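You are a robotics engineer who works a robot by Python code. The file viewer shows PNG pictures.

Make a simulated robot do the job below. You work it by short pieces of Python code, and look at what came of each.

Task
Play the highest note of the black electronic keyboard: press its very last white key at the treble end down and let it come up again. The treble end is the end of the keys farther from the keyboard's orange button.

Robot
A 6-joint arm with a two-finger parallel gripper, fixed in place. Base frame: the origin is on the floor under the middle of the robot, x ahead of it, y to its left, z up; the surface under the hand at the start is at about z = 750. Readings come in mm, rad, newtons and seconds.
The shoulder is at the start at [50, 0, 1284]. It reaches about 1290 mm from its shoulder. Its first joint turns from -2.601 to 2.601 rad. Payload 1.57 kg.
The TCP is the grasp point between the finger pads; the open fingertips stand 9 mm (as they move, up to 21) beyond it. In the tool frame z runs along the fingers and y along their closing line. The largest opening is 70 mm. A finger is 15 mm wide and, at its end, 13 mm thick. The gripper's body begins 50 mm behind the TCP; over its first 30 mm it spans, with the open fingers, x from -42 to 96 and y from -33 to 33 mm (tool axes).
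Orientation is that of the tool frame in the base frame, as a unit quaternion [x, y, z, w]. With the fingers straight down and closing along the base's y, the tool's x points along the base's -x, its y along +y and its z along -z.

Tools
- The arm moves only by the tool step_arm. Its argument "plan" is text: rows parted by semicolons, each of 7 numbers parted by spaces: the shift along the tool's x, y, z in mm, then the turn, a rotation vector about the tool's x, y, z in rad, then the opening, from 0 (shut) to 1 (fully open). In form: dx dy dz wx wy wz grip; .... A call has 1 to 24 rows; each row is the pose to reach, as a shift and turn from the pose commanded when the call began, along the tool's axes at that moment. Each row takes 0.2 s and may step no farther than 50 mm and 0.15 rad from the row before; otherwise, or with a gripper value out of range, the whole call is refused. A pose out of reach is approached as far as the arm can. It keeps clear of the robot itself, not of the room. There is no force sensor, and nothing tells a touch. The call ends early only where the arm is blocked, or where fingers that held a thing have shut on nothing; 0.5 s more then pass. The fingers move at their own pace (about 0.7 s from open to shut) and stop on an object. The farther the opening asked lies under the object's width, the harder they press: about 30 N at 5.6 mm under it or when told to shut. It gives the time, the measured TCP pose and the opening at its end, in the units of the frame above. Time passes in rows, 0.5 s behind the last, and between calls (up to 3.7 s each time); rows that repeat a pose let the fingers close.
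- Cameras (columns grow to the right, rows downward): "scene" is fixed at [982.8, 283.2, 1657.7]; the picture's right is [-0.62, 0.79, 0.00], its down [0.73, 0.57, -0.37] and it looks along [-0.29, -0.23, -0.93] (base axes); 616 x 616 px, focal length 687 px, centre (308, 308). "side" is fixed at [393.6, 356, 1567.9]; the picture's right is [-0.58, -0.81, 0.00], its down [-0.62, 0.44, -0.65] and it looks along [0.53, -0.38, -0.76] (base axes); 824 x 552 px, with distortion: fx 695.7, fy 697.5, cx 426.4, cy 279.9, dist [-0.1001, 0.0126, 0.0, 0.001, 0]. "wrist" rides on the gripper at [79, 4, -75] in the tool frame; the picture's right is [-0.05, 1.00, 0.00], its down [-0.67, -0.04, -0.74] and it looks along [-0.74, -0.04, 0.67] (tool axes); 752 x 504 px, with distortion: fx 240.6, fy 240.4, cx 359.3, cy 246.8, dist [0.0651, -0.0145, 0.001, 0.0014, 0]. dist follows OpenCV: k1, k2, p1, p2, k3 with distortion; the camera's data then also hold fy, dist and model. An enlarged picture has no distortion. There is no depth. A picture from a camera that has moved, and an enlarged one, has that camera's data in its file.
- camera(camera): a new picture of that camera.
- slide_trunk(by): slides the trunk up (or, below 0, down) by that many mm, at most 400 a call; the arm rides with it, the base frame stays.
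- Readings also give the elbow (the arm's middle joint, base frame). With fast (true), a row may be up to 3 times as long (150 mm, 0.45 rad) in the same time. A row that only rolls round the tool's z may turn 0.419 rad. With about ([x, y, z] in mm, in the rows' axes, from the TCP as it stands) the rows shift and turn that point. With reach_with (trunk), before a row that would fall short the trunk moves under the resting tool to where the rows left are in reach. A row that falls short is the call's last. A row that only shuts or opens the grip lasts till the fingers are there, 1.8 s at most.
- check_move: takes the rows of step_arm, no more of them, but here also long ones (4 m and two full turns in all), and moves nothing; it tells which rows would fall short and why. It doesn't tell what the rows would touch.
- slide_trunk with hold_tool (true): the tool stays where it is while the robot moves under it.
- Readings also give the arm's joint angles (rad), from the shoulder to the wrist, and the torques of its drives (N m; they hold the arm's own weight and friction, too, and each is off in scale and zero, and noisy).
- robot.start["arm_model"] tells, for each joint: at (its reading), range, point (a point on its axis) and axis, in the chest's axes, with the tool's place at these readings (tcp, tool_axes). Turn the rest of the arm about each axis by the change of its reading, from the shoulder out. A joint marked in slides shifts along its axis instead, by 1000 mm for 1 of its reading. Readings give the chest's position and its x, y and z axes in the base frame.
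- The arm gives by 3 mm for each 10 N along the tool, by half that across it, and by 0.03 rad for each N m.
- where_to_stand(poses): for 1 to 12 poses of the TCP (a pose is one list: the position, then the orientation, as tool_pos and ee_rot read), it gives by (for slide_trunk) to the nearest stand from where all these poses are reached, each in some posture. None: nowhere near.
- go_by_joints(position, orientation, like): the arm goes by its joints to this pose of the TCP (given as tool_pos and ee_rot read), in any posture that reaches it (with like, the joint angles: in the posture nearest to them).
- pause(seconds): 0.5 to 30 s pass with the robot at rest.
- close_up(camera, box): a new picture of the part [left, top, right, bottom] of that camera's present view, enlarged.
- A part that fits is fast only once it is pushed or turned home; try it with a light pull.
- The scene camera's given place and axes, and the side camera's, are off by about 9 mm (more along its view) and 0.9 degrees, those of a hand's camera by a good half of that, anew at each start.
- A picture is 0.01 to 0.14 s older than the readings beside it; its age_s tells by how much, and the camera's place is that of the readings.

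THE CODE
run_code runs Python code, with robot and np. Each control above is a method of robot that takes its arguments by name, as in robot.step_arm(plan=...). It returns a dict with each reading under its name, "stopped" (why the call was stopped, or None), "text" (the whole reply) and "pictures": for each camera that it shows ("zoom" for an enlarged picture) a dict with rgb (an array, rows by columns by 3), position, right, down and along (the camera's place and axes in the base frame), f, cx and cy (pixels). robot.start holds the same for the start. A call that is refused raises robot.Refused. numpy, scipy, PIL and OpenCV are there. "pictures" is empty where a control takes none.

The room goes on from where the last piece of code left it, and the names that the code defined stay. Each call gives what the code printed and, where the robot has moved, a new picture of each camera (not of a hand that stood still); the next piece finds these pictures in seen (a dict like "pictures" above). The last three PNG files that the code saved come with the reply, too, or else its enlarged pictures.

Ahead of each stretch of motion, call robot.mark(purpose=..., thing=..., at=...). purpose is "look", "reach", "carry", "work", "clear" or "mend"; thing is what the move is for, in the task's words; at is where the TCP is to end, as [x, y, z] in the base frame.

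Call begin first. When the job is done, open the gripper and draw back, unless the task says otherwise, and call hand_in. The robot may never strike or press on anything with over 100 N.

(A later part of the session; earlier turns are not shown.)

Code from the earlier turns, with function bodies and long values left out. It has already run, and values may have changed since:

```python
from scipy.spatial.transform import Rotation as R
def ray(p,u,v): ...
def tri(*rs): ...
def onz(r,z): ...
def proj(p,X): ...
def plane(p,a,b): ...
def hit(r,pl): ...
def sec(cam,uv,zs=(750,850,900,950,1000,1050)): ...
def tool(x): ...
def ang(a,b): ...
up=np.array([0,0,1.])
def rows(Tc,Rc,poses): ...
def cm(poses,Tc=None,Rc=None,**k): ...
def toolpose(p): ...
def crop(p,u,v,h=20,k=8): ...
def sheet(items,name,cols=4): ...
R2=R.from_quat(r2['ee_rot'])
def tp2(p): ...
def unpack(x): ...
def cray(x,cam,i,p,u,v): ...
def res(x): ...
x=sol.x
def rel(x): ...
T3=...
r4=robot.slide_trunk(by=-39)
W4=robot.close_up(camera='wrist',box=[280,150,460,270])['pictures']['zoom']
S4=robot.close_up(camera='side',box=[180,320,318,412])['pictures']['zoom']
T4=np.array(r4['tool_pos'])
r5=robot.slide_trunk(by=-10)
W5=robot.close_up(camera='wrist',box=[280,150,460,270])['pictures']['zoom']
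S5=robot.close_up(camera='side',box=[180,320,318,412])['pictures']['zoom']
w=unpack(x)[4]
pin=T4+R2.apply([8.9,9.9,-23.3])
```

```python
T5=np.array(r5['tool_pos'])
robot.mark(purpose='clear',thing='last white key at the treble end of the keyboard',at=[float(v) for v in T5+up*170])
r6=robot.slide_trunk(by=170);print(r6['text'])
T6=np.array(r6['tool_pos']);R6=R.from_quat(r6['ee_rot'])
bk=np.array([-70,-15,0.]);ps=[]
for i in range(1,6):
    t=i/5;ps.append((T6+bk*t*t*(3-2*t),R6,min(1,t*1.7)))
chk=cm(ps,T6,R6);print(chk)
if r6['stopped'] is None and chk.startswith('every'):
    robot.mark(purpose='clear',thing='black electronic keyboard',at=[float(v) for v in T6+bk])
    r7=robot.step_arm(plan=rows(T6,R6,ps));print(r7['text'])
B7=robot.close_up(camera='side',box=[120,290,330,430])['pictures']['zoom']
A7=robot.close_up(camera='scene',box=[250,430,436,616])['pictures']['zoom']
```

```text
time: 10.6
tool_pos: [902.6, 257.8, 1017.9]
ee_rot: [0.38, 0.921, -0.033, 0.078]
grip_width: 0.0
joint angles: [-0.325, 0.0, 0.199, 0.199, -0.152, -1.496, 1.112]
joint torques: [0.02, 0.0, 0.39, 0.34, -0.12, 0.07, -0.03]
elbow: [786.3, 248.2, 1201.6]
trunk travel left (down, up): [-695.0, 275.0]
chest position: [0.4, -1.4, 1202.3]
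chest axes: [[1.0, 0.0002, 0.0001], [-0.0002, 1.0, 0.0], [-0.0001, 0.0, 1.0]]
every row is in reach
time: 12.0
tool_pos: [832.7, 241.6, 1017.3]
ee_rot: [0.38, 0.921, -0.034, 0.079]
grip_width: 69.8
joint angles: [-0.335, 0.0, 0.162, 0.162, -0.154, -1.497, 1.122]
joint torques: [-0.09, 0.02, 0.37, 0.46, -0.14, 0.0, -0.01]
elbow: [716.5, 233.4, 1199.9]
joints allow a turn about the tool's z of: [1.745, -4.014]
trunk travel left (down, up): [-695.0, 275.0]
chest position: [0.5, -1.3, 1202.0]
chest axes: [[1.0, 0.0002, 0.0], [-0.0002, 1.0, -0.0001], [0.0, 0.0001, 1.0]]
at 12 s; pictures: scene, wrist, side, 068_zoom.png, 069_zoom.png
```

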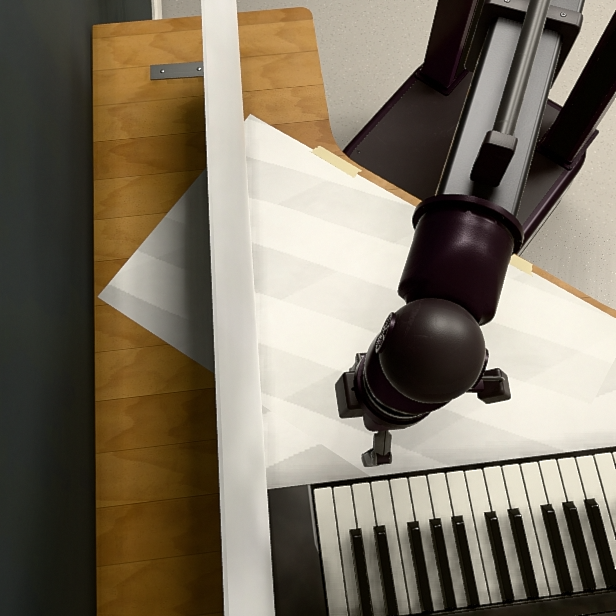

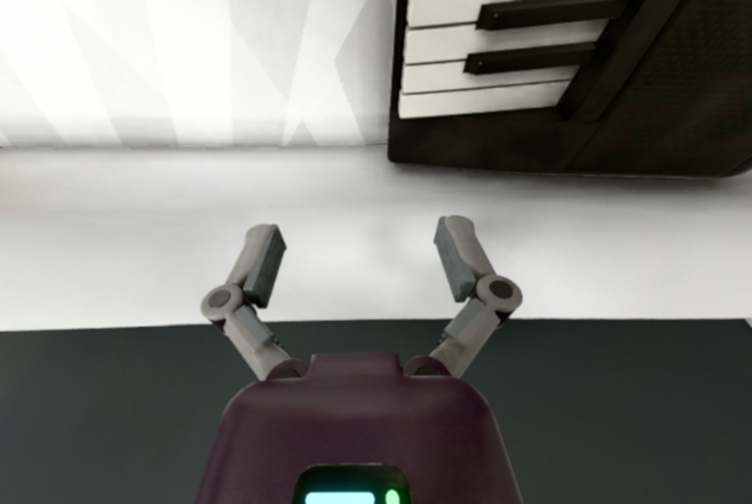

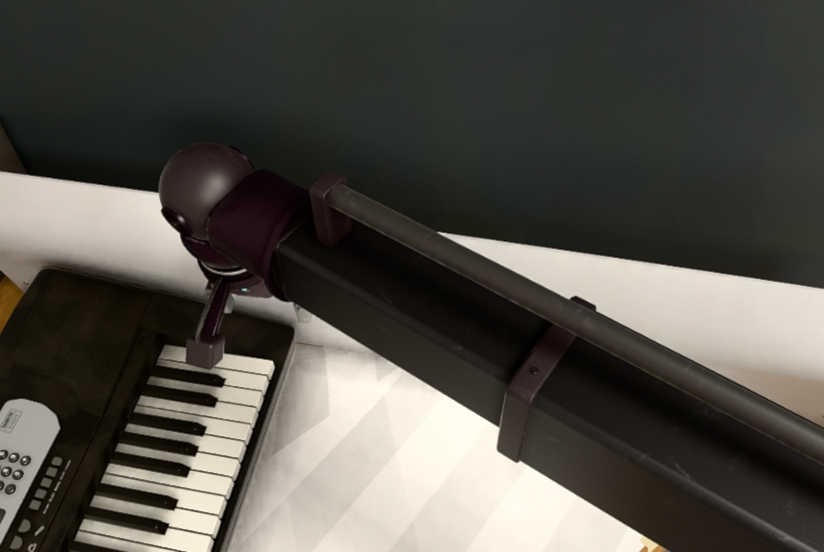

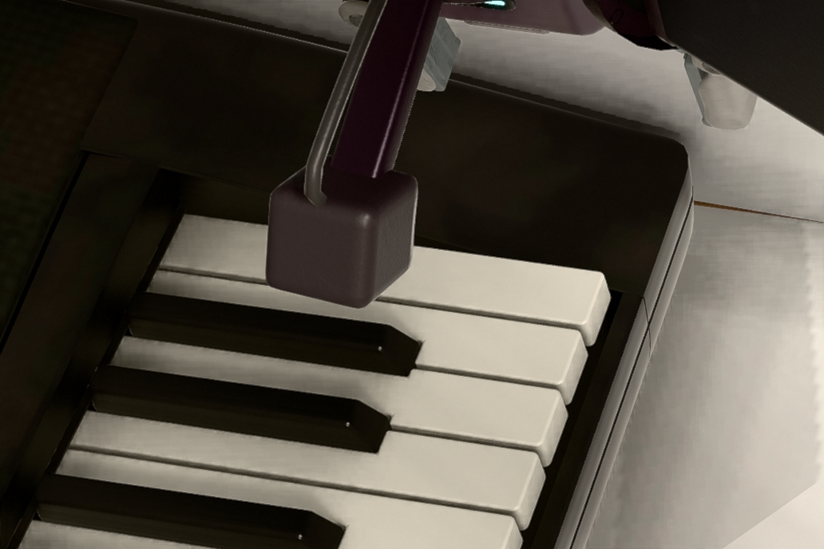

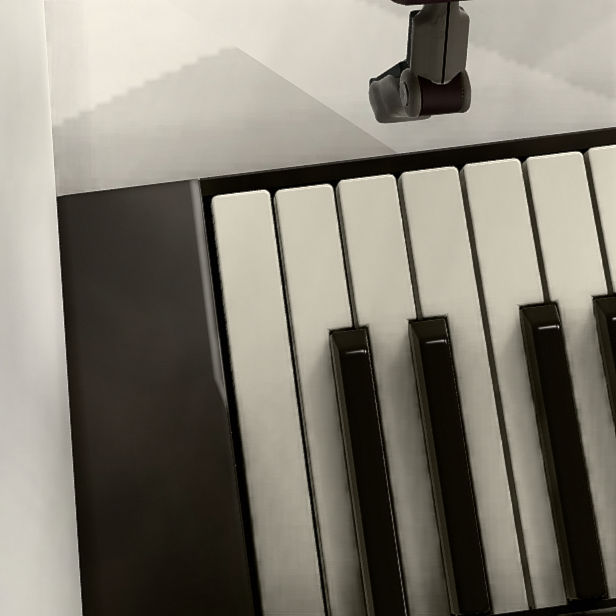

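Request:
hand_in()

```text
Handed in.
```

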